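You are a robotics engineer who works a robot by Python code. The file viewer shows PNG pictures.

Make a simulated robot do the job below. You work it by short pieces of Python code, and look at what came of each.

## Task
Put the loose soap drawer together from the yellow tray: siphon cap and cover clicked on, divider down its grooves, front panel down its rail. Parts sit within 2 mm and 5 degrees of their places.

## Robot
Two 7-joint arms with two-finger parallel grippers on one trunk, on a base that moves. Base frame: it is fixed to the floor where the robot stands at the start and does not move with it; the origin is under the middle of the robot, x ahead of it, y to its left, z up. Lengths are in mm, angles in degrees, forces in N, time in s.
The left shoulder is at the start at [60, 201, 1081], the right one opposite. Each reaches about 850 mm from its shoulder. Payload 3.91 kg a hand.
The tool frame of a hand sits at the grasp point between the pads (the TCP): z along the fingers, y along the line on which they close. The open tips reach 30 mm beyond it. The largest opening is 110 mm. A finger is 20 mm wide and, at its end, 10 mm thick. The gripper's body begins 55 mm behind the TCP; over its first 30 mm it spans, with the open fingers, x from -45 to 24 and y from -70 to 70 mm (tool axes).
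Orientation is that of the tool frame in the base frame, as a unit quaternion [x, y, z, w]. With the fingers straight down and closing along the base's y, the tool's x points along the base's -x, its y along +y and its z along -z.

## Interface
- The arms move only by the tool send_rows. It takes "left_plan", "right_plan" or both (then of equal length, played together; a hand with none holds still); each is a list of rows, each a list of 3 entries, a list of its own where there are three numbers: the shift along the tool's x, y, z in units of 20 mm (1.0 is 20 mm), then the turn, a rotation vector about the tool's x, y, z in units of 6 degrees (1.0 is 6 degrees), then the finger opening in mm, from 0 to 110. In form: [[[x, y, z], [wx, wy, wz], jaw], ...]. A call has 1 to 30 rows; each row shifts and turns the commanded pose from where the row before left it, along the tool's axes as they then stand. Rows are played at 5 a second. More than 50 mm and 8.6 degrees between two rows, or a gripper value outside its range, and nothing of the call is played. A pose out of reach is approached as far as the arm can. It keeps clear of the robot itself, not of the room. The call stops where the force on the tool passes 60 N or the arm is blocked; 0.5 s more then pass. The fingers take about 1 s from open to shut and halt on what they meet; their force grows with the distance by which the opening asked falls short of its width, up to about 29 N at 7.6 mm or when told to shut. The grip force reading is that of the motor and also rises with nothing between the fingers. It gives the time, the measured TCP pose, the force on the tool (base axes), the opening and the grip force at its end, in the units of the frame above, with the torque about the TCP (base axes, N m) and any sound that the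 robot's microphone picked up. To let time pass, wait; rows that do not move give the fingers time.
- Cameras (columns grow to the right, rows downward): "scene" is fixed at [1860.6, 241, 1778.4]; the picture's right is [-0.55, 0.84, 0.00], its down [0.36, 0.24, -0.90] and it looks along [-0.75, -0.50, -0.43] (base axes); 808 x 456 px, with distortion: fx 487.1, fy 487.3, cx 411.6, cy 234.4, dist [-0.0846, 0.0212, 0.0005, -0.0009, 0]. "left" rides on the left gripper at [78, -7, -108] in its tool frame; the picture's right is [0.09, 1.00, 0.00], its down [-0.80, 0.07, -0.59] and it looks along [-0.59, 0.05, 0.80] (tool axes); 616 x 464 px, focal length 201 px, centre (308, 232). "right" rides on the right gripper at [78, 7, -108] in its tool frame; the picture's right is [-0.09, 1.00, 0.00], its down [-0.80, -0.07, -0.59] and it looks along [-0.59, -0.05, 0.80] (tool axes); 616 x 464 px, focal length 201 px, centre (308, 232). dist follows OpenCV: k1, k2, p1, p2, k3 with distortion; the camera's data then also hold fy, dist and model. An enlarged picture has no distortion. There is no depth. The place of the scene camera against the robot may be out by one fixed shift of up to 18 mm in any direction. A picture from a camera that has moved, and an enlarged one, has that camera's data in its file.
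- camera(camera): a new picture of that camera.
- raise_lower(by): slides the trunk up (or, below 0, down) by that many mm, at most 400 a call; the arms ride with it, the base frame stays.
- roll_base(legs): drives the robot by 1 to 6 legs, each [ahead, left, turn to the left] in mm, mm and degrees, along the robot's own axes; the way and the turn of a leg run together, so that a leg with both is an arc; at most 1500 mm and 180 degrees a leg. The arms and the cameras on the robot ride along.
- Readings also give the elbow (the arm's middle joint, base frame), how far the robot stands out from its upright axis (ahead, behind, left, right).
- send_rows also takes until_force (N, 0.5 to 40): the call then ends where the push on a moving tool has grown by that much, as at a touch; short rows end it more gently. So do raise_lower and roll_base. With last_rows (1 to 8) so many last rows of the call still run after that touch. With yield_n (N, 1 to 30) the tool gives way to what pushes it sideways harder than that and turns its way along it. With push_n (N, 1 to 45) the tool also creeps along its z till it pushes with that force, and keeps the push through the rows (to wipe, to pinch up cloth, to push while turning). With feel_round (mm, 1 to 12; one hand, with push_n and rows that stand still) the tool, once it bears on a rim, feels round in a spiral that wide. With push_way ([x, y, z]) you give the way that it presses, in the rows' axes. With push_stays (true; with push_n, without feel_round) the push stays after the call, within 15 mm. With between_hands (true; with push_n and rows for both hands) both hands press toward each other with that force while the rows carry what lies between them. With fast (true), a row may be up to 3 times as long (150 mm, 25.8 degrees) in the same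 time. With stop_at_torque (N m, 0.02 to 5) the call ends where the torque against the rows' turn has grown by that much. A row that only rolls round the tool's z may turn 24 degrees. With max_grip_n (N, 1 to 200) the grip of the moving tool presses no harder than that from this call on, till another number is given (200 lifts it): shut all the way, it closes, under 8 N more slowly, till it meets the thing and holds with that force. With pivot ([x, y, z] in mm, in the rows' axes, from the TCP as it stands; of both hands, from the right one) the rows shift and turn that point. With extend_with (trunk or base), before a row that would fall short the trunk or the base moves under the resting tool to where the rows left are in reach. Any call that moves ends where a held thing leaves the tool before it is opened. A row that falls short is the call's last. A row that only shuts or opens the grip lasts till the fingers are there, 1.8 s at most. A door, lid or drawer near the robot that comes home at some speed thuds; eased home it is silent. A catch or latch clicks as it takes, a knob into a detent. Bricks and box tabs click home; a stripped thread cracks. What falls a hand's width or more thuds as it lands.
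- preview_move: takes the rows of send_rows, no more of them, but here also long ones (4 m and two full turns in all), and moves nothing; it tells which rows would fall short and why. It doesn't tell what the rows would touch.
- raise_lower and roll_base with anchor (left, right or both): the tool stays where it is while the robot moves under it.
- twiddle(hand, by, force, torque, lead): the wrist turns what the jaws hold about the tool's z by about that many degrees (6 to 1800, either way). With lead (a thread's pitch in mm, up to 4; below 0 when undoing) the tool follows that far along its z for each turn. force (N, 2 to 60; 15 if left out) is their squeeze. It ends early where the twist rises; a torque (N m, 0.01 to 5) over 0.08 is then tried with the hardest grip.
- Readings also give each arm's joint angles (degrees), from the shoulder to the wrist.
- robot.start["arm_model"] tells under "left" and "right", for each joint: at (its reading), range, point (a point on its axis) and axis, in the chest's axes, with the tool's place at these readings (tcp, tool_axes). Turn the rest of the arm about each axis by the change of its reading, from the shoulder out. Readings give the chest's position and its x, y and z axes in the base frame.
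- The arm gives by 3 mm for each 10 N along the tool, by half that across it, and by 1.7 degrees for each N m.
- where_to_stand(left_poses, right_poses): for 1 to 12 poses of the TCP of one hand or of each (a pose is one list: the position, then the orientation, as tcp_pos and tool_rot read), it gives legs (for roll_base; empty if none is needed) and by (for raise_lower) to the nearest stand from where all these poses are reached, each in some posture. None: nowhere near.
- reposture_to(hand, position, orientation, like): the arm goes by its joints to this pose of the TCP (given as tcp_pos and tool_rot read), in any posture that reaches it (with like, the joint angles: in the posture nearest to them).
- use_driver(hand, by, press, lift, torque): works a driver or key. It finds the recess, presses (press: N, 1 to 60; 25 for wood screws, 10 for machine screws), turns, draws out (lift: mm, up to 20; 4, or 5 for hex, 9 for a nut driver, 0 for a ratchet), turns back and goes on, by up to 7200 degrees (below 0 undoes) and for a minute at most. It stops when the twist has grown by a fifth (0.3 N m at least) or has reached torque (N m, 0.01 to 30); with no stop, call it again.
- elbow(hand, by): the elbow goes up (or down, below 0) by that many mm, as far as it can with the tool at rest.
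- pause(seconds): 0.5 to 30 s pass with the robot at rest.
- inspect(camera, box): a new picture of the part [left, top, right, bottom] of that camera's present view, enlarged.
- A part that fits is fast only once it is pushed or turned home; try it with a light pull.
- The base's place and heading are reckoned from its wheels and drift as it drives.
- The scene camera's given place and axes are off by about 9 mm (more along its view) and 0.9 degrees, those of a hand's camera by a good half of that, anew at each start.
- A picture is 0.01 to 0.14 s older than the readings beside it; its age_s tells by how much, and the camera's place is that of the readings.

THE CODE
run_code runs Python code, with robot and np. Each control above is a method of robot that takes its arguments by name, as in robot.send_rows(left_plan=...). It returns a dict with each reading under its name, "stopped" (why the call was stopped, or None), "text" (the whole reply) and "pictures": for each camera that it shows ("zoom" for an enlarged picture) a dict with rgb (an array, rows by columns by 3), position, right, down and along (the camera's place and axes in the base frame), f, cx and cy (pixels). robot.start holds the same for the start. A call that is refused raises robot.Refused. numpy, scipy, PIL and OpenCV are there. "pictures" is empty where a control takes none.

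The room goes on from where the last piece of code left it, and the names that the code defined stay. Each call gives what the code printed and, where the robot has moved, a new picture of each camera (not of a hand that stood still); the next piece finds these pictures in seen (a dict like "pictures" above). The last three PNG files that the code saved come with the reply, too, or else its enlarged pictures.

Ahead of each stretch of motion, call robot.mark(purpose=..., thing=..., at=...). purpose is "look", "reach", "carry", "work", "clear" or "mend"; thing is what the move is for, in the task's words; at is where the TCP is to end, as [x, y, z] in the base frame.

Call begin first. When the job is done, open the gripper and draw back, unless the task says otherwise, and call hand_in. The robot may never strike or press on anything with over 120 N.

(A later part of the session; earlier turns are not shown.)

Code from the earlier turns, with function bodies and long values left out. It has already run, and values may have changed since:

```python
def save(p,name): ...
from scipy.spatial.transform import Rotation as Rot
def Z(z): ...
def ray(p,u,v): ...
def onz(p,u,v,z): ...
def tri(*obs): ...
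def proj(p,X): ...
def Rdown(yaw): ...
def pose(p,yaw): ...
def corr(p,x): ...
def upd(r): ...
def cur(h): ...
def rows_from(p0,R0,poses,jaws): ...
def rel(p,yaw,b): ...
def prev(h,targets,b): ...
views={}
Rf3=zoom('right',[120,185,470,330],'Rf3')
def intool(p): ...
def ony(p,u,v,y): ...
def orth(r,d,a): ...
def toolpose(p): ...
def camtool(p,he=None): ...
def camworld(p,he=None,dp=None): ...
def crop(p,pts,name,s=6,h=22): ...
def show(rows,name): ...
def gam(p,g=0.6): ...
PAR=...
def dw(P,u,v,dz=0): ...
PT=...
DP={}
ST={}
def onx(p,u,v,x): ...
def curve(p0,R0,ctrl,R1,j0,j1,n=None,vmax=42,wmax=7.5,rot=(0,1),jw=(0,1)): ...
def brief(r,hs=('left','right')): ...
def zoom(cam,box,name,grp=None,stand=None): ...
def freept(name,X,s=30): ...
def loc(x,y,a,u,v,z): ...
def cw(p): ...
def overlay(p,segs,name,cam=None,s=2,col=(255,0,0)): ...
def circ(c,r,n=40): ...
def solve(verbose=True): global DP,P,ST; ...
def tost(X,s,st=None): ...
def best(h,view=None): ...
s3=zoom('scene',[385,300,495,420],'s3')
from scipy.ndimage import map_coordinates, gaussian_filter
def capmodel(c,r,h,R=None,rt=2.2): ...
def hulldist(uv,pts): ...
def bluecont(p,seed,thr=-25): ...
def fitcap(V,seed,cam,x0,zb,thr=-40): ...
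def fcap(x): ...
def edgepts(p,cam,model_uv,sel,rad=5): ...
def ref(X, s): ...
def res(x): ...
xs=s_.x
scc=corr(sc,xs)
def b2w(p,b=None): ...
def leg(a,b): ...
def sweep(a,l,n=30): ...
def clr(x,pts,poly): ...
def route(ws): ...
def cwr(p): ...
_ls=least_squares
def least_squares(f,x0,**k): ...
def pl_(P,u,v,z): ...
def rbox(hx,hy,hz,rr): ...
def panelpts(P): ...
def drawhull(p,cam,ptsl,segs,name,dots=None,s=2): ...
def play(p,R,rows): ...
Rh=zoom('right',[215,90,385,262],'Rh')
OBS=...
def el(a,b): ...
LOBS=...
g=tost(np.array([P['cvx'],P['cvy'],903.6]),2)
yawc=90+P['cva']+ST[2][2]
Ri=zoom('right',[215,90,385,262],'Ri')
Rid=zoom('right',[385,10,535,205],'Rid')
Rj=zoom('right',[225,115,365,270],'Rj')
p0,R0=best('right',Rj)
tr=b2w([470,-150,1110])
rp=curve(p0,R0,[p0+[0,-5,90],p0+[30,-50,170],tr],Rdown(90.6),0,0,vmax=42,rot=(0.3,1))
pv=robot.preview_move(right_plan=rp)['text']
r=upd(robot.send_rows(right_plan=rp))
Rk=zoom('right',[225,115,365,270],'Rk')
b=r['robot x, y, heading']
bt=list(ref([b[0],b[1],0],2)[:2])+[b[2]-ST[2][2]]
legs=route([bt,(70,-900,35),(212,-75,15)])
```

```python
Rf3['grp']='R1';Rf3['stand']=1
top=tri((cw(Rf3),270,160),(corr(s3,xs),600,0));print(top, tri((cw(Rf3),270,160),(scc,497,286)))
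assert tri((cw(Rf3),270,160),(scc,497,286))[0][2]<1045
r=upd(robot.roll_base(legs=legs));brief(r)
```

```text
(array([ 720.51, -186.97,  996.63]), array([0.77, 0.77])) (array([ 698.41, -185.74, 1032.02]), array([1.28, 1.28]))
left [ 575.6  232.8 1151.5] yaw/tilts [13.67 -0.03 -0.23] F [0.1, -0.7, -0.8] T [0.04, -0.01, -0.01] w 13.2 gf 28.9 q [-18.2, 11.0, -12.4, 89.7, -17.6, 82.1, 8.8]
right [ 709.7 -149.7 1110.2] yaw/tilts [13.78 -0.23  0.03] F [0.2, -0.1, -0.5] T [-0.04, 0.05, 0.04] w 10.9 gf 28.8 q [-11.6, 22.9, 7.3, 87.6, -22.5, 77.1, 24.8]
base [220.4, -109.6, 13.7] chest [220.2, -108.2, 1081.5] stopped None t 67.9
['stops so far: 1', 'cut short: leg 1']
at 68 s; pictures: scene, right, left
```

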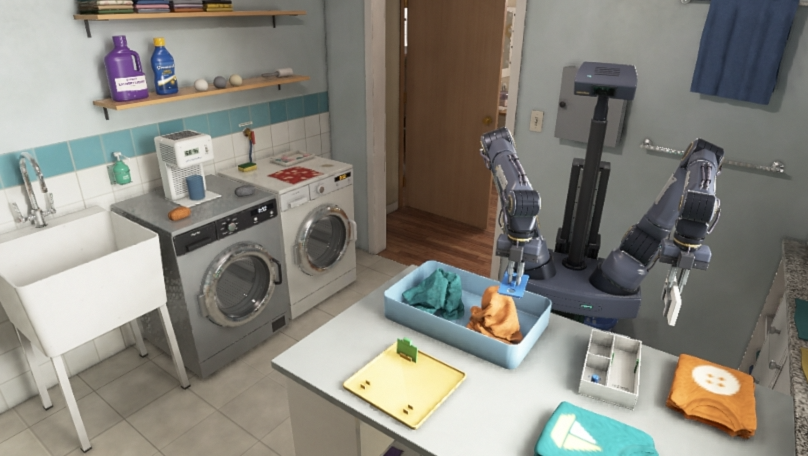

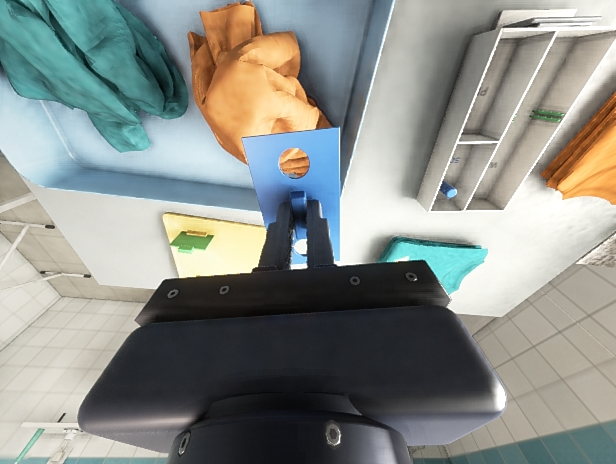

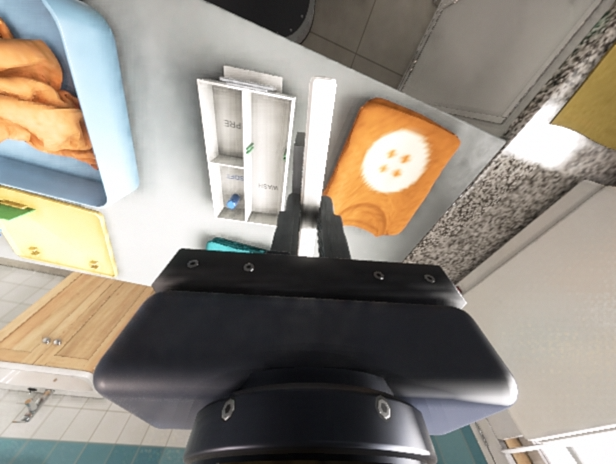

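```python
STAND=3
Lm=zoom('left',[170,60,330,230],'Lm')
Rm=zoom('right',[400,5,616,220],'Rm')
Rmd=zoom('right',[155,200,255,275],'Rmd')
```

```text
Lm 547.5 466.3 469.5
Rm 432.9 -48.7 489.9
Rmd 1235.7 942.5 198.1
at 68 s; pictures: 121_zoom.png, 122_zoom.png, 123_zoom.png
```

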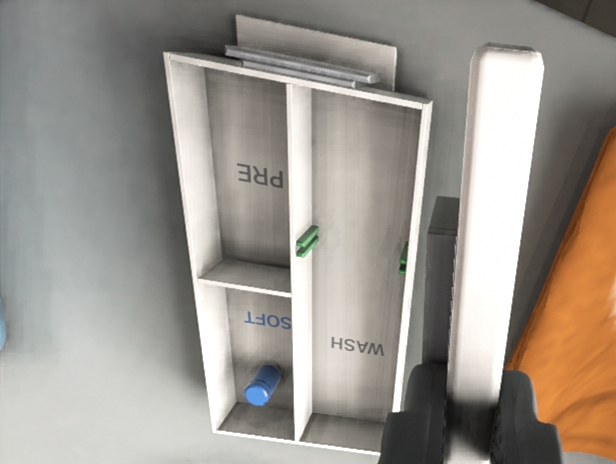

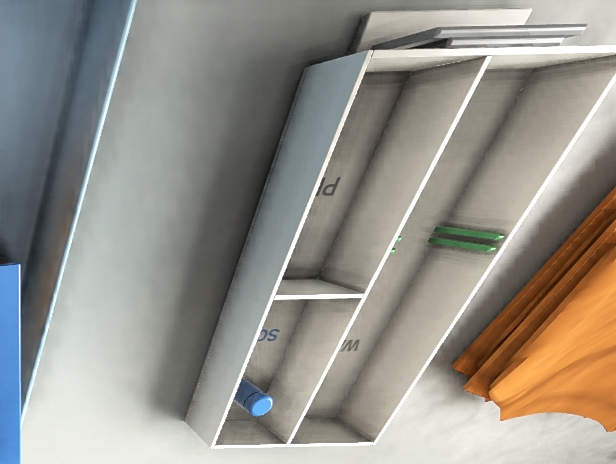

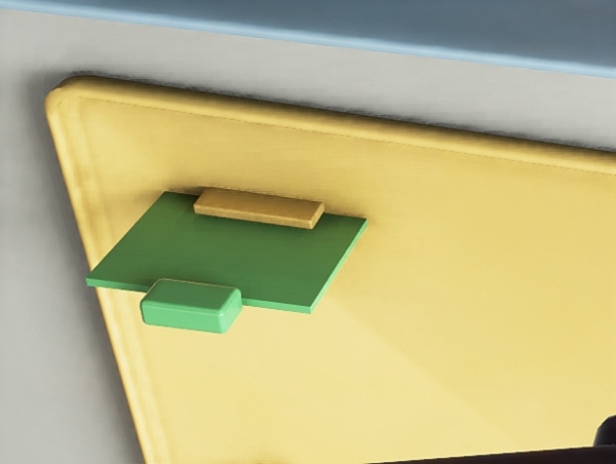

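```python
PAR['dvl']=[-1,2];PAR['dvt']=[3,0.7];PAR['cth']=[6,4]
def dvp(P,su,sv,h): return loc(P['dvx'],P['dvy'],P['dva'],su+P['dvl']*h/52,sv,P['trz']+h)
for pre,su in (('d',-1),('e',1)):
    for n,sv,top in [('t0',-1,1),('t1',1,1),('b0',-1,0),('b1',1,0)]:
        PT[pre+n]=lambda P,su=su,sv=sv,top=top:dvp(P,su*P['dvt']/2,sv*P['dvw']/2,top*P['dvh'])
PT['capon']=lambda P:dw(P,P['pu'],P['pv'],-P['cth'])
OBS+=[('Lm',164,52,'c00',1.2),('Lm',433,101,'c01',1.2),('Lm',212,433,'c10',1.2),('Lm',297,440,'mid1',1.5),('Lm',289,84,'mid0',1.5),('Lm',291,295,'cr1',1.5),('Lm',257,395,'capon',1.5),
('Rm',369,50,'c00',1.2),('Rm',211,447,'c10',1.2),('Rm',375,445,'c11',1.2),('Rm',489,57,'mid0',1.5),('Rm',363,295,'cr1',1.5),('Rm',261,406,'capon',1.5),('Rm',304,67,'b00',2),
('Rid',416,25,'et0',1),('Rid',436,22,'dt0',1),('Rid',275,441,'et1',1),('Rid',287,441,'dt1',1),('Rid',232,82,'eb0',1.2),('Rid',177,372,'eb1',1.2),
('Rmd',87,278,'dt0',1.5),('Rmd',310,305,'dt1',1.5),('Rmd',310,313,'et1',1.5),('Rmd',166,191,'db0',1.5),('Rmd',367,219,'db1',1.5)]
Rid['grp']='Ri';OBS+=[('Ri',149,132,'cv10',1),('Ri',414,104,'cv00',1)]
sol=solve()
b=r['robot x, y, heading'];print('true base',ref([b[0],b[1],0],3),b[2]-ST[3][2])
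# cover in the right hand
T=camtool(Rk)
def covpts(x,sv,su): return Rot.from_rotvec(np.radians(x[3:6])).apply([sv*P['cvl']/2,su*P['cvw']/2,0])+x[:3]
def lineres(c,A,B,uv):
    a,b=proj(c,np.array([A,B]));d=(b-a)/np.linalg.norm(b-a);uv=np.atleast_2d(uv);return (uv[:,0]-a[0])*d[1]-(uv[:,1]-a[1])*d[0]
def fc(x):
    return np.r_[proj(T,covpts(x,1,-1))[0]-[148.5,69.5],proj(T,covpts(x,1,1))[0]-[443,38.5],proj(T,covpts(x,-1,1))[0]-[441,437],lineres(T,covpts(x,1,-1),covpts(x,-1,-1),[[221,345]]),lineres(T,covpts(x,-1,1),covpts(x,-1,-1),[[320,446]]),x[3:5]/0.5]
s_=_ls(fc,[0,0,32,0,0,0]);xcov=s_.x;print(xcov,s_.fun)
overlay(Rk,[[covpts(xcov,*k) for k in[(1,1),(1,-1),(-1,-1),(-1,1),(1,1)]]],'a.png',cam=T)
```

```text
ox=570.4(0.5) oy=78.8(0.5) hd=8.2(0.1) zt=909.5(0.8) W=139.4(0.4) Lg=239.7(0.5) mv=64.5(0.3) cu=120.0(0.4) pu=204.6(0.4) pv=33.0(0.3) ph=18.8(0.5) H=49.3(0.7) t=3.2(0.2) fw=9.6(0.1) fz=30.1(0.3) capx=949.4(0.8) capy=-200.2(0.5) capz=898.9(1.3) trz=865.2(0.8) dvx=941.7(0.7) dvy=-336.7(0.6) dva=-3.5(0.3) dvw=69.1(0.3) dvh=51.0(0.4) cvx=1030.6(0.8) cvy=-279.4(0.6) cva=-3.6(0.2) cvl=121.2(0.4) cvw=65.6(0.3) cvz=872.6(0.8) fo=0.8(0.1) pnx=1100.5(1.4) pny=-292.0(0.9) pna=-3.5(0.4) pnl=170.0(5.0) pnt=14.0(2.0) pnh=70.0(4.0) chw=90.9(0.6) chd=7.6(0.5) chh=49.2(0.7) pnr=2.5(1.0) dvl=-2.8(0.3) dvt=2.8(0.2) cth=7.3(1.3)
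HE {'left': array([ 3.19, -0.75, -9.35,  0.13, -0.14, -0.04]), 'right': array([ 6.4 ,  5.65, -5.49, -0.66, -0.17,  0.41])} [0.35 0.24 0.54 0.07 0.1  0.06 0.34 0.22 0.56 0.07 0.08 0.06]
ST {0: array([-0.44, -3.9 , -0.36]), 2: array([-42.2 ,  -5.02,   2.71]), 3: array([-23.5 , -23.33,   1.18])}
{'L0': [0.1, 0.1, 0.2], 'L1': [-0.3, 0.8, -0.1], 'L2': [-0.2, -0.5, 0.6], 'L7': [-0.0, 0.0, 0.0], 'Lc': [0.1, -0.2, -0.1], 'Ld': [0.2, -0.3, 0.0], 'Le': [0.1, -0.0, 0.1], 'Lm': [0.4, -0.2, -0.4], 'R0': [-0.1, -0.1, 0.1], 'R1': [0.2, -0.6, 0.0], 'R2': [-0.1, 0.1, -0.1], 'R4': [0.3, -0.2, 0.2], 'R7': [0.0, 0.5, -0.1], 'Rc': [-0.1, 0.2, 0.1], 'Rh': [0.4, 0.1, 0.0], 'Ri': [-0.7, 0.2, -0.3], 'Rm': [-0.4, 0.2, -0.5]}
big [('L1t', 'cv01', [-0.8, 2.5]), ('Lm', 'c01', [-3.4, 1.7])] rms 0.5822427547906261
true base [242.22 -76.83   0.  ] 12.516595833702379
[-1.58 -0.14 31.74  0.08 -0.27  0.33] [-0.37 -0.37  0.06  0.57  0.39 -0.11 -0.08  0.19  0.16 -0.55]
at 68 s; pictures: a.png
```

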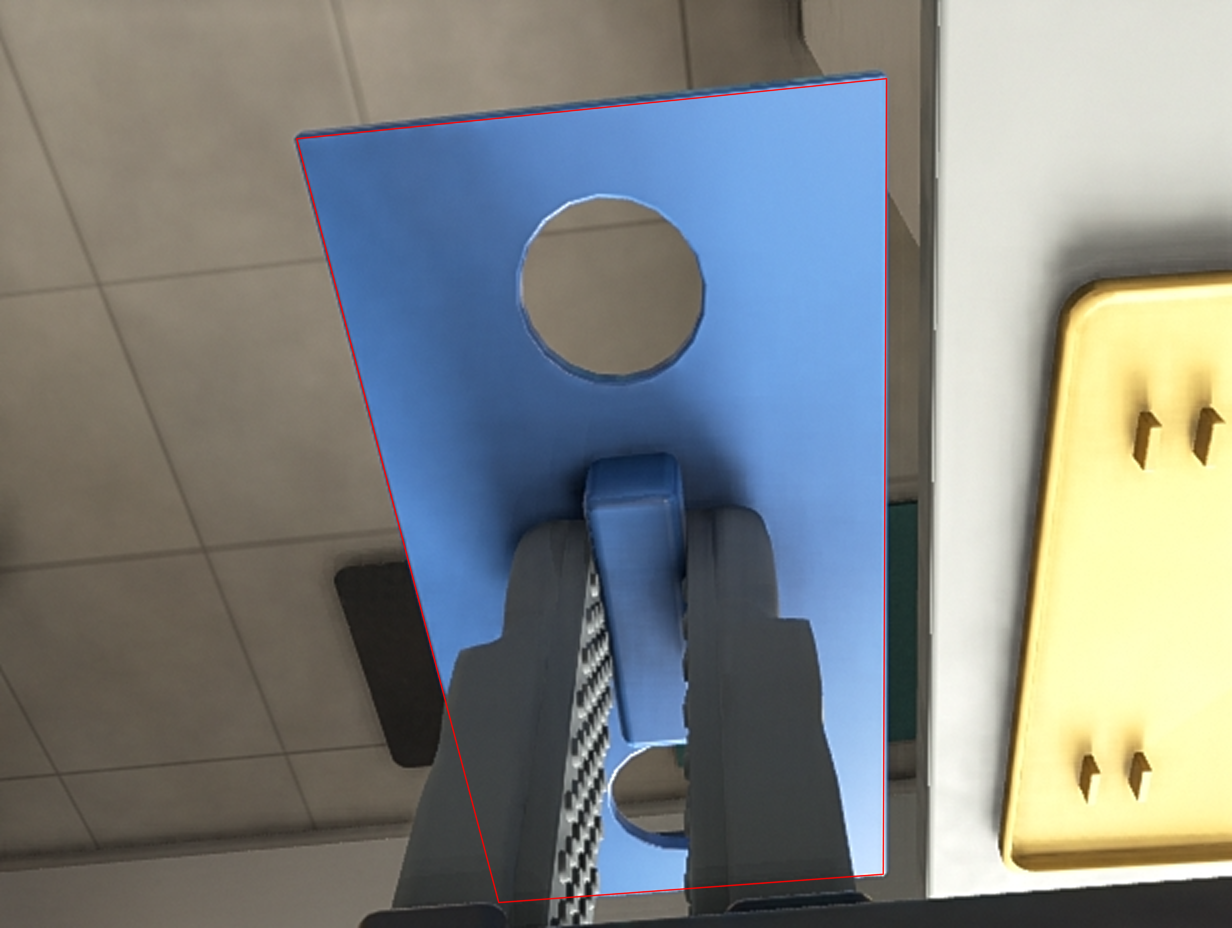

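```python
def W3(X): return tost(np.array(X,float),3)
def covtarget(h):
    c=W3(dw(P,(P['cu']+P['Lg']-P['t']/2)/2,(P['mv']+P['t']/2)/2,2.5+h));Rw=Rdown(P['hd']+ST[3][2])
    Rt=Rw*Rot.from_rotvec(np.radians(xcov[3:6])).inv();return c-Rt.apply(xcov[:3]),Rt
g,Qt=covtarget(22);print(g)
robot.mark(purpose='carry',thing='cover',at=[float(g[0]),float(g[1]),float(g[2]-22)])
p0,R0=best('right',Rm);pl,Rl=best('left',Lm)
rp=curve(p0,R0,[(g[0],g[1]-60,1110),(g[0],g[1],1050),g],Qt,0,0,vmax=38)
lp=curve(pl,Rl,[(610,390,1115)],Rl,0,0,n=7);lp+=[[[0,0,0],[0,0,0],0]]*(len(rp)-len(lp))
print(np.linalg.norm(play(pl,Rl,lp)-play(p0,R0,rp),axis=1).round())
pv=robot.preview_move(left_plan=lp,right_plan=rp)['text'];print(len(rp),pv);assert 'every row' in pv
r=upd(robot.send_rows(left_plan=lp,right_plan=rp));brief(r)
Rn=zoom('right',[215,70,385,270],'Rn')
Ln=zoom('left',[50,80,250,240],'Ln')
Sn=zoom('scene',[570,345,650,412],'Sn')
```

```text
[715.12 114.52 965.72]
[408. 412. 409. 400. 392. 380. 356. 331. 319. 322. 328. 330.]
12 every row is in reach
left [ 609.7  390.4 1115.2] yaw/tilts [13.67  0.09 -0.24] F [-0.2, 0.6, -0.8] T [-0.01, -0.03, 0.0] w 13.2 gf 29.6 q [0.9, 24.1, -17.9, 70.3, -11.9, 81.0, -15.7]
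right [716.5 116.2 965.2] yaw/tilts [ 9.52  0.46 -0.04] F [-0.7, 0.4, 0.3] T [0.01, 0.01, 0.01] w 10.9 gf 28.8 q [-30.5, 64.5, 6.2, 57.6, -23.2, 71.3, 47.9]
base [220.3, -109.7, 13.7] chest [219.9, -107.3, 1081.6] stopped None t 70.8
["left joints allow a turn about the tool's z of: [170.0, -230.0]", "right joints allow a turn about the tool's z of: [150.0, -230.0]", 'stops so far: 1']
Rn 465.4 326.6 375.8
Ln 581.8 766.2 440.8
Sn 3122.5 -899.8 -718.0
at 71 s; pictures: scene, right, left, 126_zoom.png, 127_zoom.png, 128_zoom.png
```

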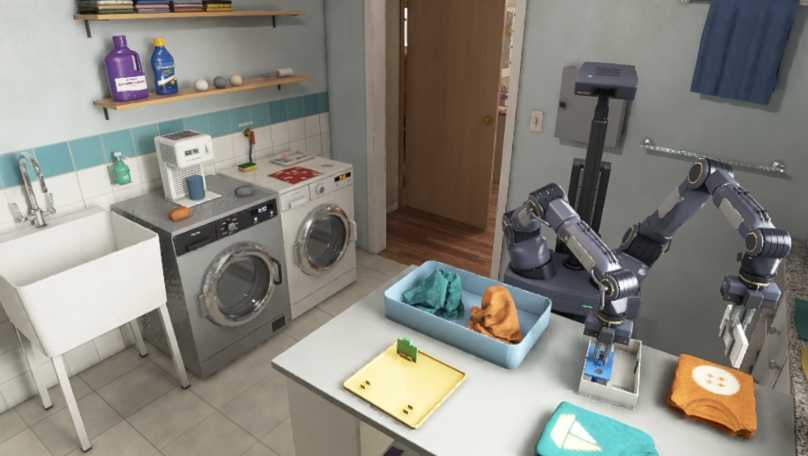

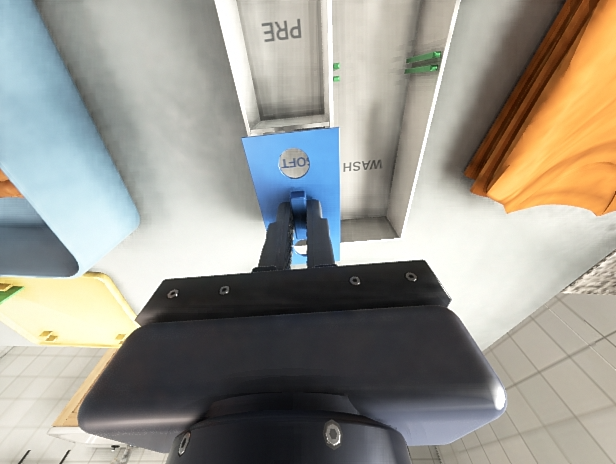

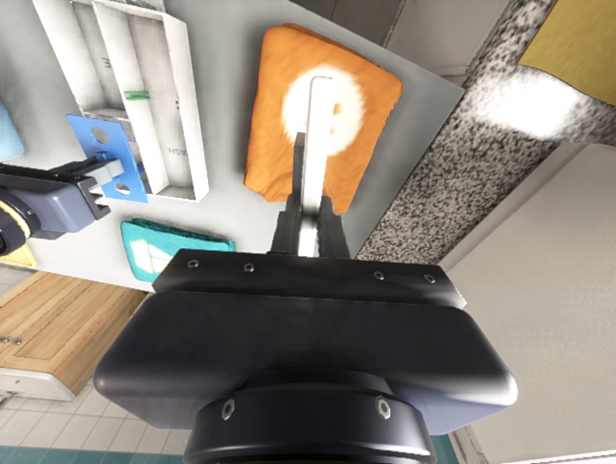

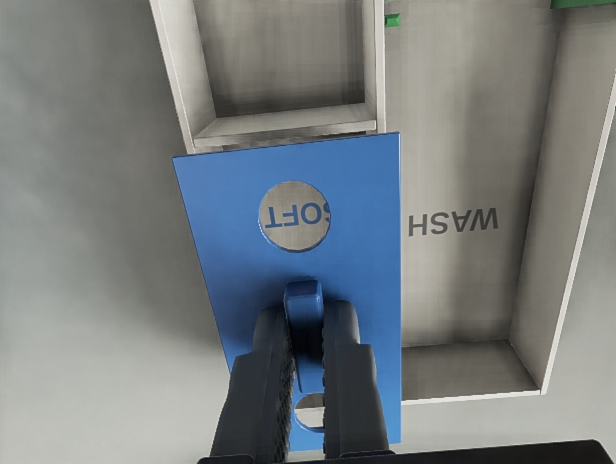

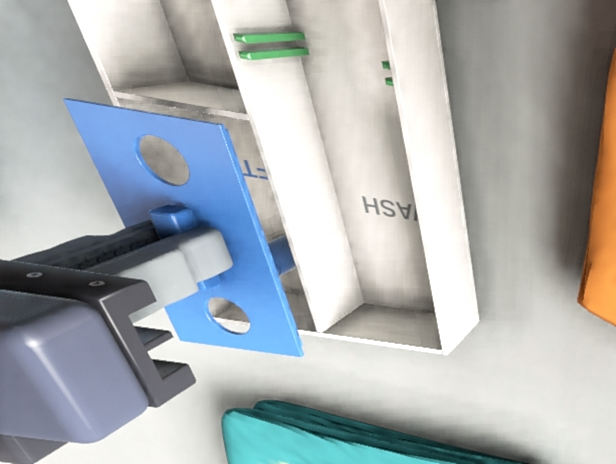

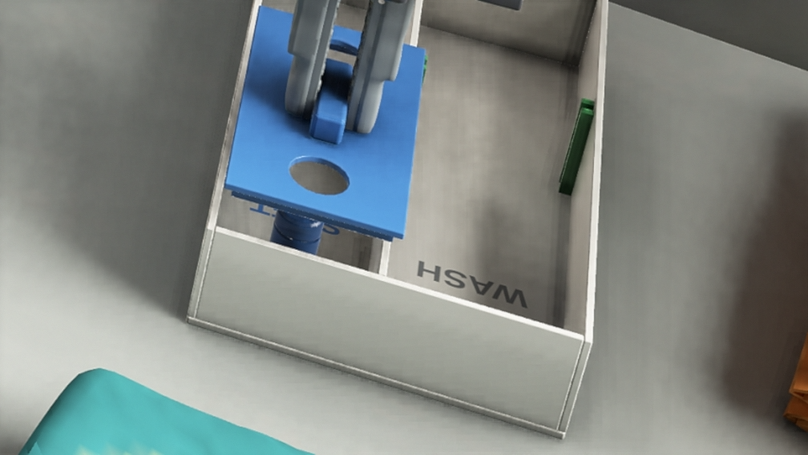

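```python
def seg(u0,v0,u1,v1,dz=0):
    ev=lambda e,P:eval(e,{},P) if isinstance(e,str) else e
    return lambda P:(dw(P,ev(u0,P),ev(v0,P),ev(dz,P)),dw(P,ev(u1,P),ev(v1,P),ev(dz,P)))
def findline(p,cam,A,B,rad=3,nch=2,pol=0):
    im=gaussian_filter(np.asarray(p['rgb']).astype(float),(0.6,0.6,0));a,b=proj(cam,np.array([A,B]));Ln_=np.linalg.norm(b-a);d=(b-a)/Ln_;n=np.array([d[1],-d[0]])
    ts=np.arange(0,Ln_,1.);pts=a+ts[:,None]*d;h,w=im.shape[:2];ok=(pts[:,0]>rad+2)&(pts[:,0]<w-rad-2)&(pts[:,1]>rad+2)&(pts[:,1]<h-rad-2);pts=pts[ok];out=[]
    if len(pts)<10: return out
    k=np.arange(-rad,rad+.01,.2)
    for ch in np.array_split(pts,nch):
        xy=ch[:,None,:]+k[None,:,None]*n-0.5
        pr=np.array([map_coordinates(im[...,c],[xy[...,1],xy[...,0]],order=3,prefilter=False) for c in range(3)]).mean(1)
        g=np.gradient(pr,axis=1)*5;g=np.linalg.norm(g,axis=0) if pol==0 else pol*g.sum(0)
        i=g.argmax()
        if 0<i<len(k)-1 and g[i]>5: out.append((ch.mean(0)+k[i]*n,k[i],g[i]))
    return out
def autolines(vn,segs,rad=3,sig=0.6,name=None,add=True):
    p=views[vn];cam=cwr(p);dots=[];sg=[]
    for j,fn in enumerate(segs):
        A,B=fn(P);o=findline(p,cam,A,B,rad);sg.append([A,B]);print(vn,j,[(round(k,1),int(g)) for _,k,g in o],end='; ')
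        for q,k,g in o:
            dots.append(q)
            if add: LOBS.append((vn,q[0],q[1],fn,sig))
    print()
    if name: drawhull(p,cam,[],sg,name,dots)
Rn2=zoom('right',[205,0,470,250],'Rn2')
Rn3=zoom('right',[230,80,350,170],'Rn3')
OBS+=[('Rn',545,394,'c11',1.2),('Ln',445,354,'c11',1.5),('Ln',320,332,'mid1',2),('Ln',249,119,'cr1',2.5)]
sol=solve(False);print(DP['Rn'],DP['Ln'],ST[3])
rim=[seg(0,0,'Lg',0),seg(0,'t','Lg','t'),seg(0,'mv-t/2','Lg','mv-t/2'),seg(0,'mv+t/2','Lg','mv+t/2'),seg(0,'W-t','Lg','W-t'),seg(0,'W','Lg','W'),seg('Lg',0,'Lg','W'),seg('Lg-t',0,'Lg-t','W'),seg('cu-t/2',0,'cu-t/2','mv'),seg('cu+t/2',0,'cu+t/2','mv'),seg(0,0,0,'W'),seg('t',0,'t','W')]
def rimsegs(lo=60): 
    o=[]
    for f in rim:
        A,B=f(P);o.append([A+(B-A)*s for s in np.linspace(0.25 if abs(A[0]-B[0])>100 else 0,1,2)])
    return o
drawhull(Rn3,cwr(Rn3),[],rimsegs(),'a.png');drawhull(Rn2,cwr(Rn2),[],rimsegs(),'b.png')
```

```text
Rn2 372.3 253.2 430.6
Rn3 1029.8 400.4 781.3
[-0.29  0.41  0.06  0.01  0.    0.01] [-0.43  0.19 -0.19  0.01  0.02 -0.01] [-22.91 -23.87   1.14]
at 71 s; pictures: a.png, b.png
```

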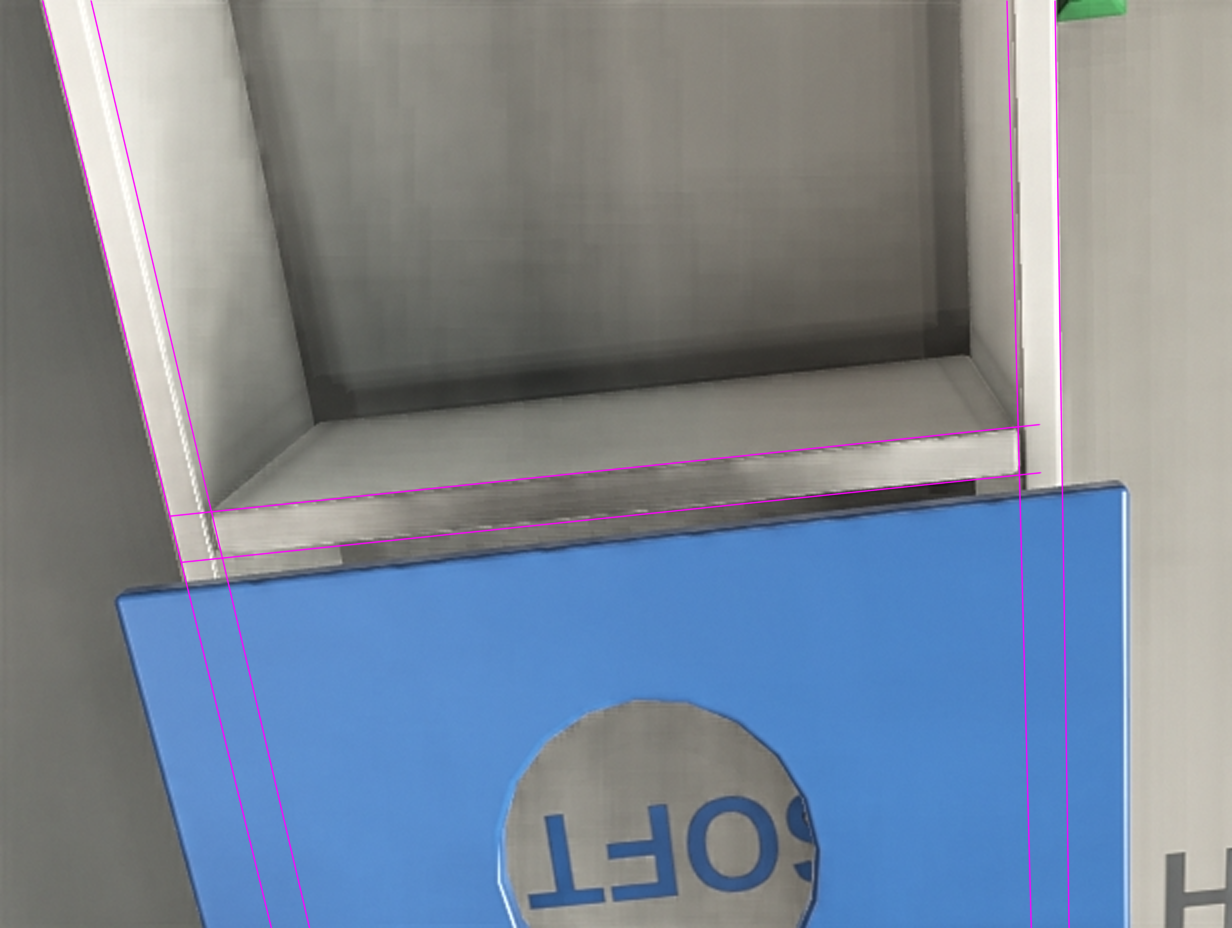

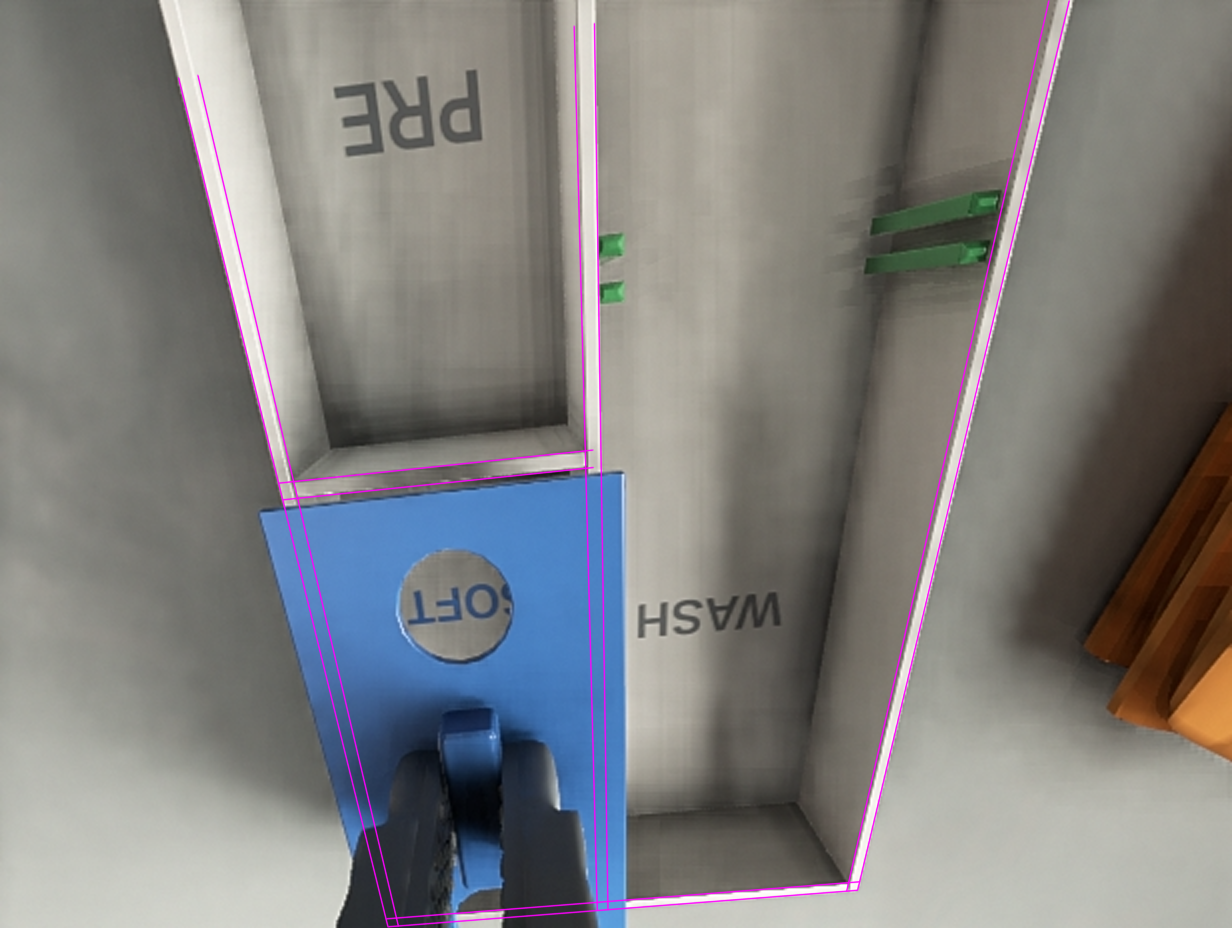

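```python
PAR['t']=[3,0.05]
autolines('Rn3',[seg(92,0,120,0),seg(95,'mv+t/2',120,'mv+t/2'),seg('cu-t/2',6,'cu-t/2',60)],rad=4)
autolines('Rn2',[seg(55,0,118,0),seg(50,'mv+t/2',72,'mv+t/2'),seg(55,'W',235,'W'),seg('Lg',75,'Lg',135),seg('Lg-t',75,'Lg-t',130)],rad=2)
autolines('R7t',[seg(95,0,225,0),seg(110,'mv+t/2',230,'mv+t/2'),seg(95,'W',235,'W'),seg('Lg',70,'Lg',135),seg('cu-t/2',16,'cu-t/2',58),seg('cu+t/2',16,'cu+t/2',58)],rad=2)
autolines('Lm',[seg(5,0,235,0),seg('Lg',5,'Lg',115),seg('t',15,'t',60),seg('t',75,'t',130),seg('cu+t/2',16,'cu+t/2',58),seg(10,'W-t',190,'W-t'),seg(10,'mv-t/2',110,'mv-t/2')],rad=2)
OBS=[o for o in OBS if not(o[0]=='Lm' and o[3]=='c01')]
sol=solve()
T=camtool(Rn3)
for k in [((1,-1),(1,1)),((1,1),(0,1)),((1,-1),(0,-1))]:
    print([(round(k_,1),int(g_)) for _,k_,g_ in findline(Rn3,T,covpts(xcov,*k[0]),covpts(xcov,*k[1]),rad=5)])
overlay(Rn3,[[covpts(xcov,*k) for k in[(0,1),(1,1),(1,-1),(0,-1)]]],'a.png',cam=T)
tn,Qn=best('right',Rn);g,Qt=covtarget(22);print(tn,g,g-tn,np.degrees((Qt*Qn.inv()).as_rotvec()))
cov=[tn+Qn.apply(covpts(xcov,*k)) for k in[(1,1),(1,-1),(-1,-1),(-1,1),(1,1)]]
overlay(Ln,[cov]+[[W3(x) for x in s] for s in rimsegs()],'b.png')
```

```text
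Rn3 0 [(np.float64(0.4), 73), (np.float64(0.4), 67)]; Rn3 1 [(np.float64(0.6), 71), (np.float64(0.6), 66)]; Rn3 2 [(np.float64(0.0), 21), (np.float64(-2.8), 19)]; 
Rn2 0 [(np.float64(-0.0), 109), (np.float64(-0.2), 104)]; Rn2 1 [(np.float64(0.8), 78), (np.float64(0.6), 83)]; Rn2 2 [(np.float64(1.8), 79), (np.float64(1.0), 63)]; Rn2 3 [(np.float64(-0.4), 38), (np.float64(-0.4), 42)]; Rn2 4 [(np.float64(-0.8), 114), (np.float64(-0.8), 122)]; 
R7t 0 [(np.float64(-0.4), 117), (np.float64(-0.2), 104)]; R7t 1 [(np.float64(-0.4), 54), (np.float64(-0.0), 73)]; R7t 2 [(np.float64(0.2), 83), (np.float64(0.2), 65)]; R7t 3 [(np.float64(0.4), 50), (np.float64(0.4), 44)]; R7t 4 [(np.float64(-0.2), 120), (np.float64(-0.0), 131)]; R7t 5 [(np.float64(0.6), 107), (np.float64(0.6), 120)]; 
Lm 0 [(np.float64(-1.4), 103), (np.float64(-1.2), 102)]; Lm 1 []; Lm 2 [(np.float64(-0.6), 71), (np.float64(-0.6), 91)]; Lm 3 [(np.float64(-0.6), 75), (np.float64(-0.6), 98)]; Lm 4 [(np.float64(-0.0), 65), (np.float64(-0.0), 87)]; Lm 5 [(np.float64(-0.0), 102), (np.float64(0.2), 101)]; Lm 6 [(np.float64(-0.6), 88), (np.float64(-0.8), 103)]; 
ox=570.4(0.4) oy=78.9(0.4) hd=8.2(0.1) zt=909.6(0.7) W=139.3(0.3) Lg=239.4(0.4) mv=64.6(0.2) cu=119.8(0.3) pu=204.5(0.4) pv=33.1(0.2) ph=18.7(0.5) H=49.4(0.7) t=3.0(0.0) fw=9.6(0.1) fz=30.1(0.3) capx=949.4(0.8) capy=-200.2(0.5) capz=899.0(1.3) trz=865.4(0.8) dvx=941.7(0.7) dvy=-336.6(0.6) dva=-3.5(0.3) dvw=69.0(0.3) dvh=51.0(0.4) cvx=1030.5(0.8) cvy=-279.4(0.5) cva=-3.6(0.2) cvl=121.1(0.4) cvw=65.6(0.3) cvz=872.8(0.8) fo=0.8(0.1) pnx=1100.4(1.4) pny=-292.0(0.9) pna=-3.5(0.4) pnl=170.0(5.0) pnt=14.0(2.0) pnh=70.0(4.0) chw=90.9(0.6) chd=7.6(0.5) chh=49.1(0.7) pnr=2.5(1.0) dvl=-2.8(0.3) dvt=2.8(0.2) cth=7.6(1.3)
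HE {'left': array([ 3.27, -0.69, -9.32,  0.13, -0.17, -0.01]), 'right': array([ 6.46,  5.74, -5.44, -0.64, -0.2 ,  0.44])} [0.34 0.24 0.54 0.07 0.09 0.06 0.33 0.21 0.55 0.06 0.08 0.06]
ST {0: array([-0.37, -4.11, -0.34]), 2: array([-42.21,  -5.22,   2.73]), 3: array([-22.77, -23.95,   1.1 ])}
{'L0': [0.1, 0.1, 0.2], 'L1': [-0.2, 0.8, -0.2], 'L2': [-0.2, -0.6, 0.6], 'L7': [0.0, -0.1, 0.1], 'Lc': [0.1, -0.2, -0.1], 'Ld': [0.2, -0.4, 0.0], 'Le': [0.1, -0.1, 0.1], 'Lm': [0.7, -0.2, -0.2], 'Ln': [-0.4, 0.2, -0.1], 'R0': [-0.1, -0.0, 0.1], 'R1': [0.1, -0.5, 0.1], 'R2': [-0.1, 0.1, -0.2], 'R4': [0.3, -0.2, 0.2], 'R7': [-0.0, 0.4, 0.0], 'Rc': [-0.2, 0.2, 0.1], 'Rh': [0.4, 0.2, 0.1], 'Ri': [-0.6, 0.2, -0.3], 'Rm': [-0.1, -0.2, -0.5], 'Rn': [-0.2, 0.2, -0.2]}
big [('L1t', 'cv01', [-0.8, 2.6])] rms 0.5316155957169275
[(np.float64(1.2), 35), (np.float64(3.2), 34)]
[(np.float64(-3.6), 70), (np.float64(-2.6), 68)]
[(np.float64(-0.4), 51), (np.float64(0.0), 48)]
[716.81 115.73 965.19] [715.98 113.67 965.88] [-0.83 -2.06  0.69] [ 0.06 -0.1  -0.04]
at 71 s; pictures: a.png, b.png
```

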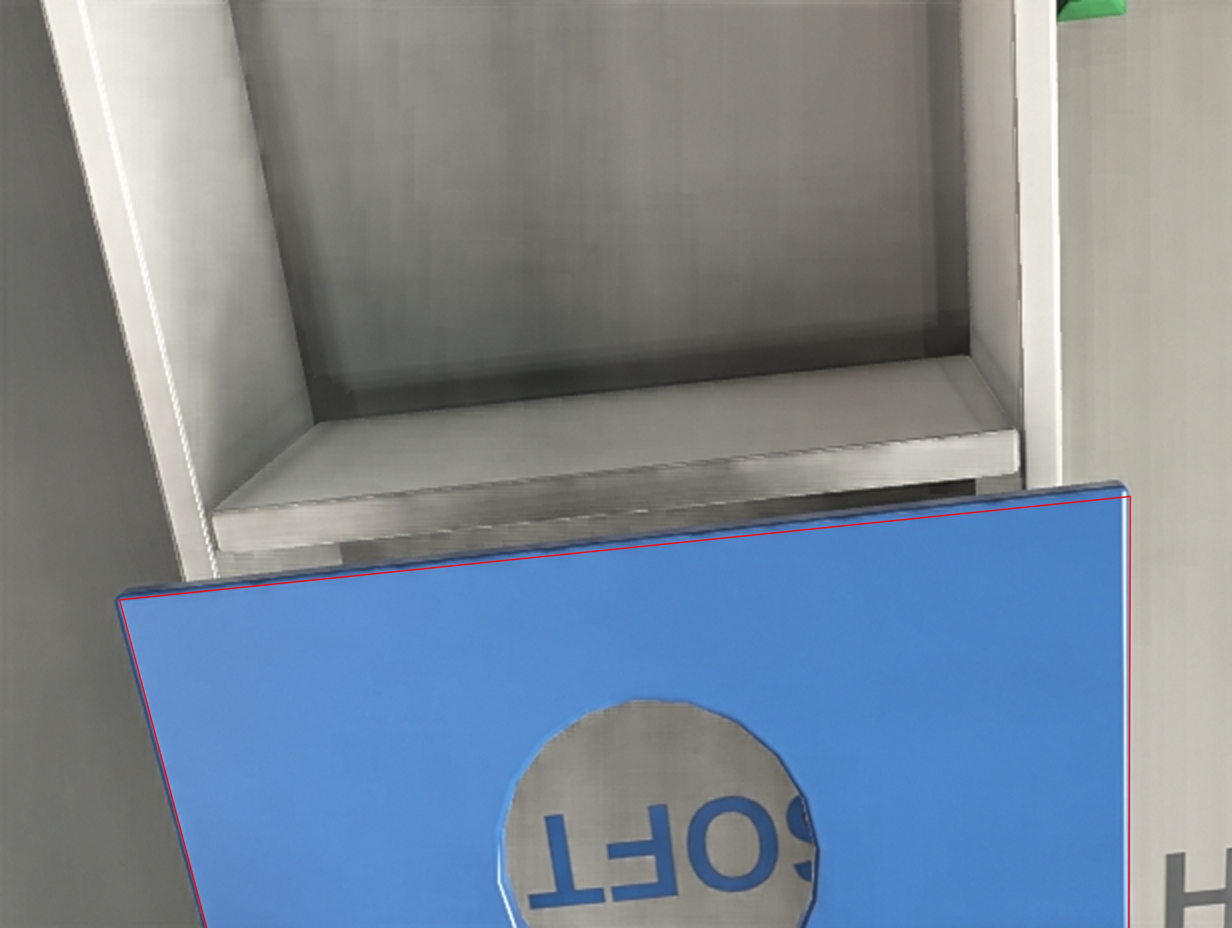

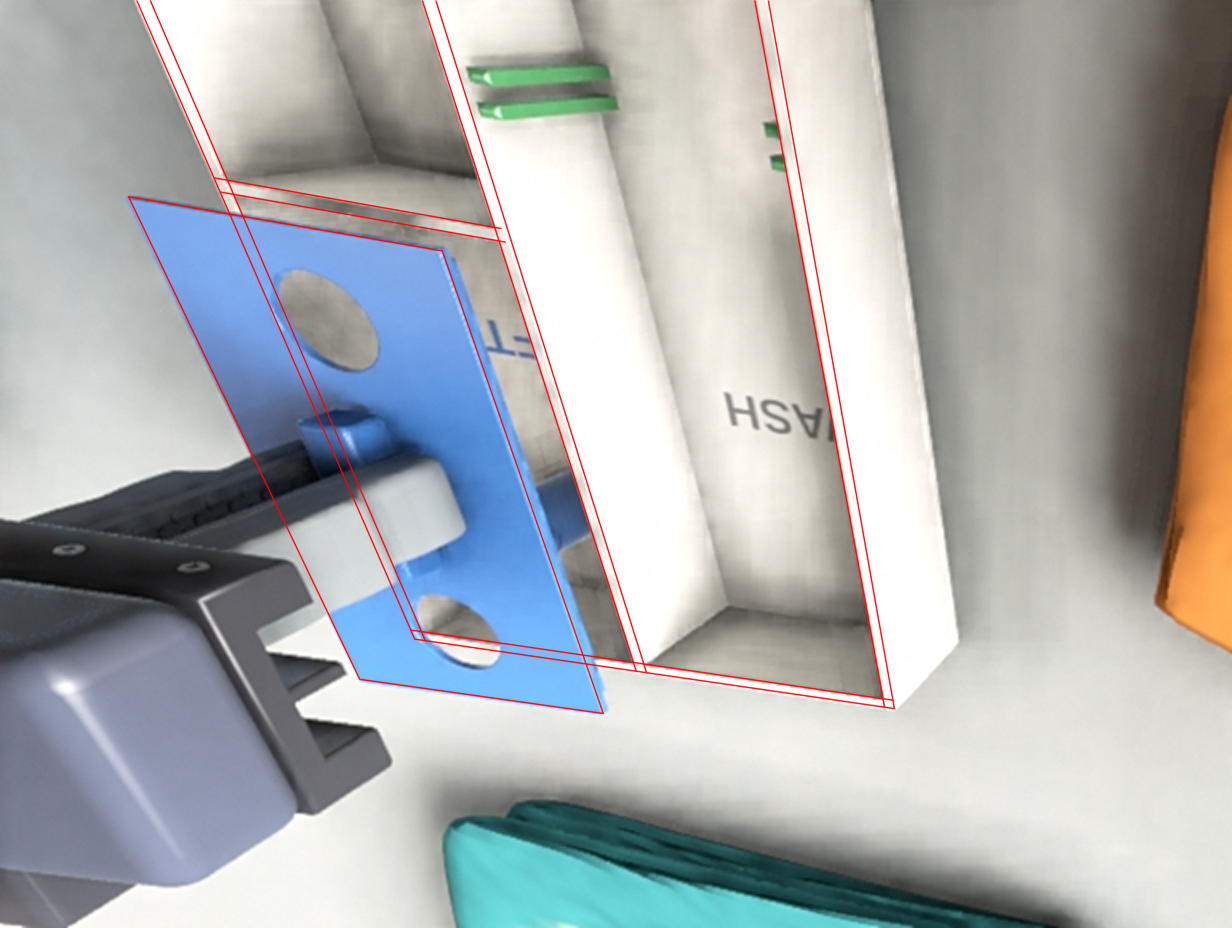

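```python
T3=camtool(Rn3);T=camtool(Rk)
def fc2(x): return np.r_[fc(x)*0.7,proj(T3,covpts(x,1,-1))[0]-[58.5,300.5],proj(T3,covpts(x,1,1))[0]-[564,245.5]]
s_=_ls(fc2,xcov);xcov=s_.x;print(xcov,s_.fun)
g,Qt=covtarget(7.5);print(g-tn)
rp=curve(tn,Qn,[(g[0],g[1],g[2]+8),g],Qt,0,0,n=3)
r=upd(robot.send_rows(right_plan=rp,until_force=4));brief(r,['right'])
Ro=zoom('right',[205,0,470,270],'Ro')
Ro3=zoom('right',[230,80,350,170],'Ro3')
Lo=zoom('left',[70,100,215,215],'Lo')
def localpose(vs,segl,rad=4,verbose=True,dof=(0,1,2,5)):
    """correct the hand pose of these views so that the drawer's edges fit"""
    grp=vs[0]['grp'];DP.setdefault(grp,np.zeros(6))
    for it in range(2):
        ob=[]
        for V,segs in zip(vs,segl):
            cam=cwr(V)
            for fn in segs:
                A,B=fn(P);ob+=[(V,W3(A),W3(B),q) for q,k,g in findline(V,cam,A,B,rad if it==0 else 2)]
        def f(dp): return np.r_[[lineres(camworld(V,None,dp),A,B,q)[0]/0.6 for V,A,B,q in ob],dp/[.8,.8,.8,.08,.08,.1]]
        s=_ls(f,DP[grp],loss='soft_l1');DP[grp]=s.x
    if verbose: print(grp,s.x,np.round(s.fun[:-6]*0.6,1))
localpose([Ro3,Ro],[[seg(92,0,114,0),seg(95,'mv+t/2',114,'mv+t/2'),seg('cu-t/2',6,'cu-t/2',60)],[seg(60,0,112,0),seg(55,'mv+t/2',72,'mv+t/2'),seg('Lg',75,'Lg',135),seg('Lg-t',75,'Lg-t',130)]],rad=6)
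to,Qo=best('right',Ro);print(to,g-to,np.degrees((Qt*Qo.inv()).as_rotvec()))
cov=[to+Qo.apply(covpts(xcov,*k)) for k in[(1,1),(1,-1),(-1,-1),(-1,1),(1,1)]]
drawhull(Ro3,cwr(Ro3),[],rimsegs(),'a.png');overlay(Lo,[cov]+[[W3(x) for x in s] for s in rimsegs()],'b.png')
```

```text
[-1.48 -0.04 31.61  0.26 -0.35  0.15] [-0.67  0.04 -0.45 -0.25  0.91 -0.36 -0.29 -0.03  0.36 -0.5   0.02 -0.48  0.11  0.66]
[ -0.66  -2.22 -13.94]
right [715.7 113.3 951.7] yaw/tilts [ 9.64  0.46 -0.04] F [-0.7, 0.2, -0.1] T [-0.02, -0.03, 0.0] w 10.9 gf 29.0 q [-30.0, 64.9, 5.9, 59.3, -23.4, 69.2, 48.1]
base [220.3, -109.7, 13.7] chest [220.0, -107.3, 1081.6] stopped None t 71.9
["right joints allow a turn about the tool's z of: [150.0, -230.0]", 'stops so far: 1']
Ro 344.7 257.3 398.7
Ro3 1029.8 400.4 781.3
Lo 809.4 975.8 532.6
Ro [-0.36 -0.36 -0.49 -0.02  0.02  0.01] [ 0.1  0.3 -0.1 -0.1 -0.   0.1 -0.4 -0.2  0.1 -0.1 -0.1 -0.3 -0.3]
[715.96 113.05 951.38] [ 0.2   0.46 -0.13] [ 0.24 -0.03 -0.28]
at 72 s; pictures: scene, right, a.png, b.png
```

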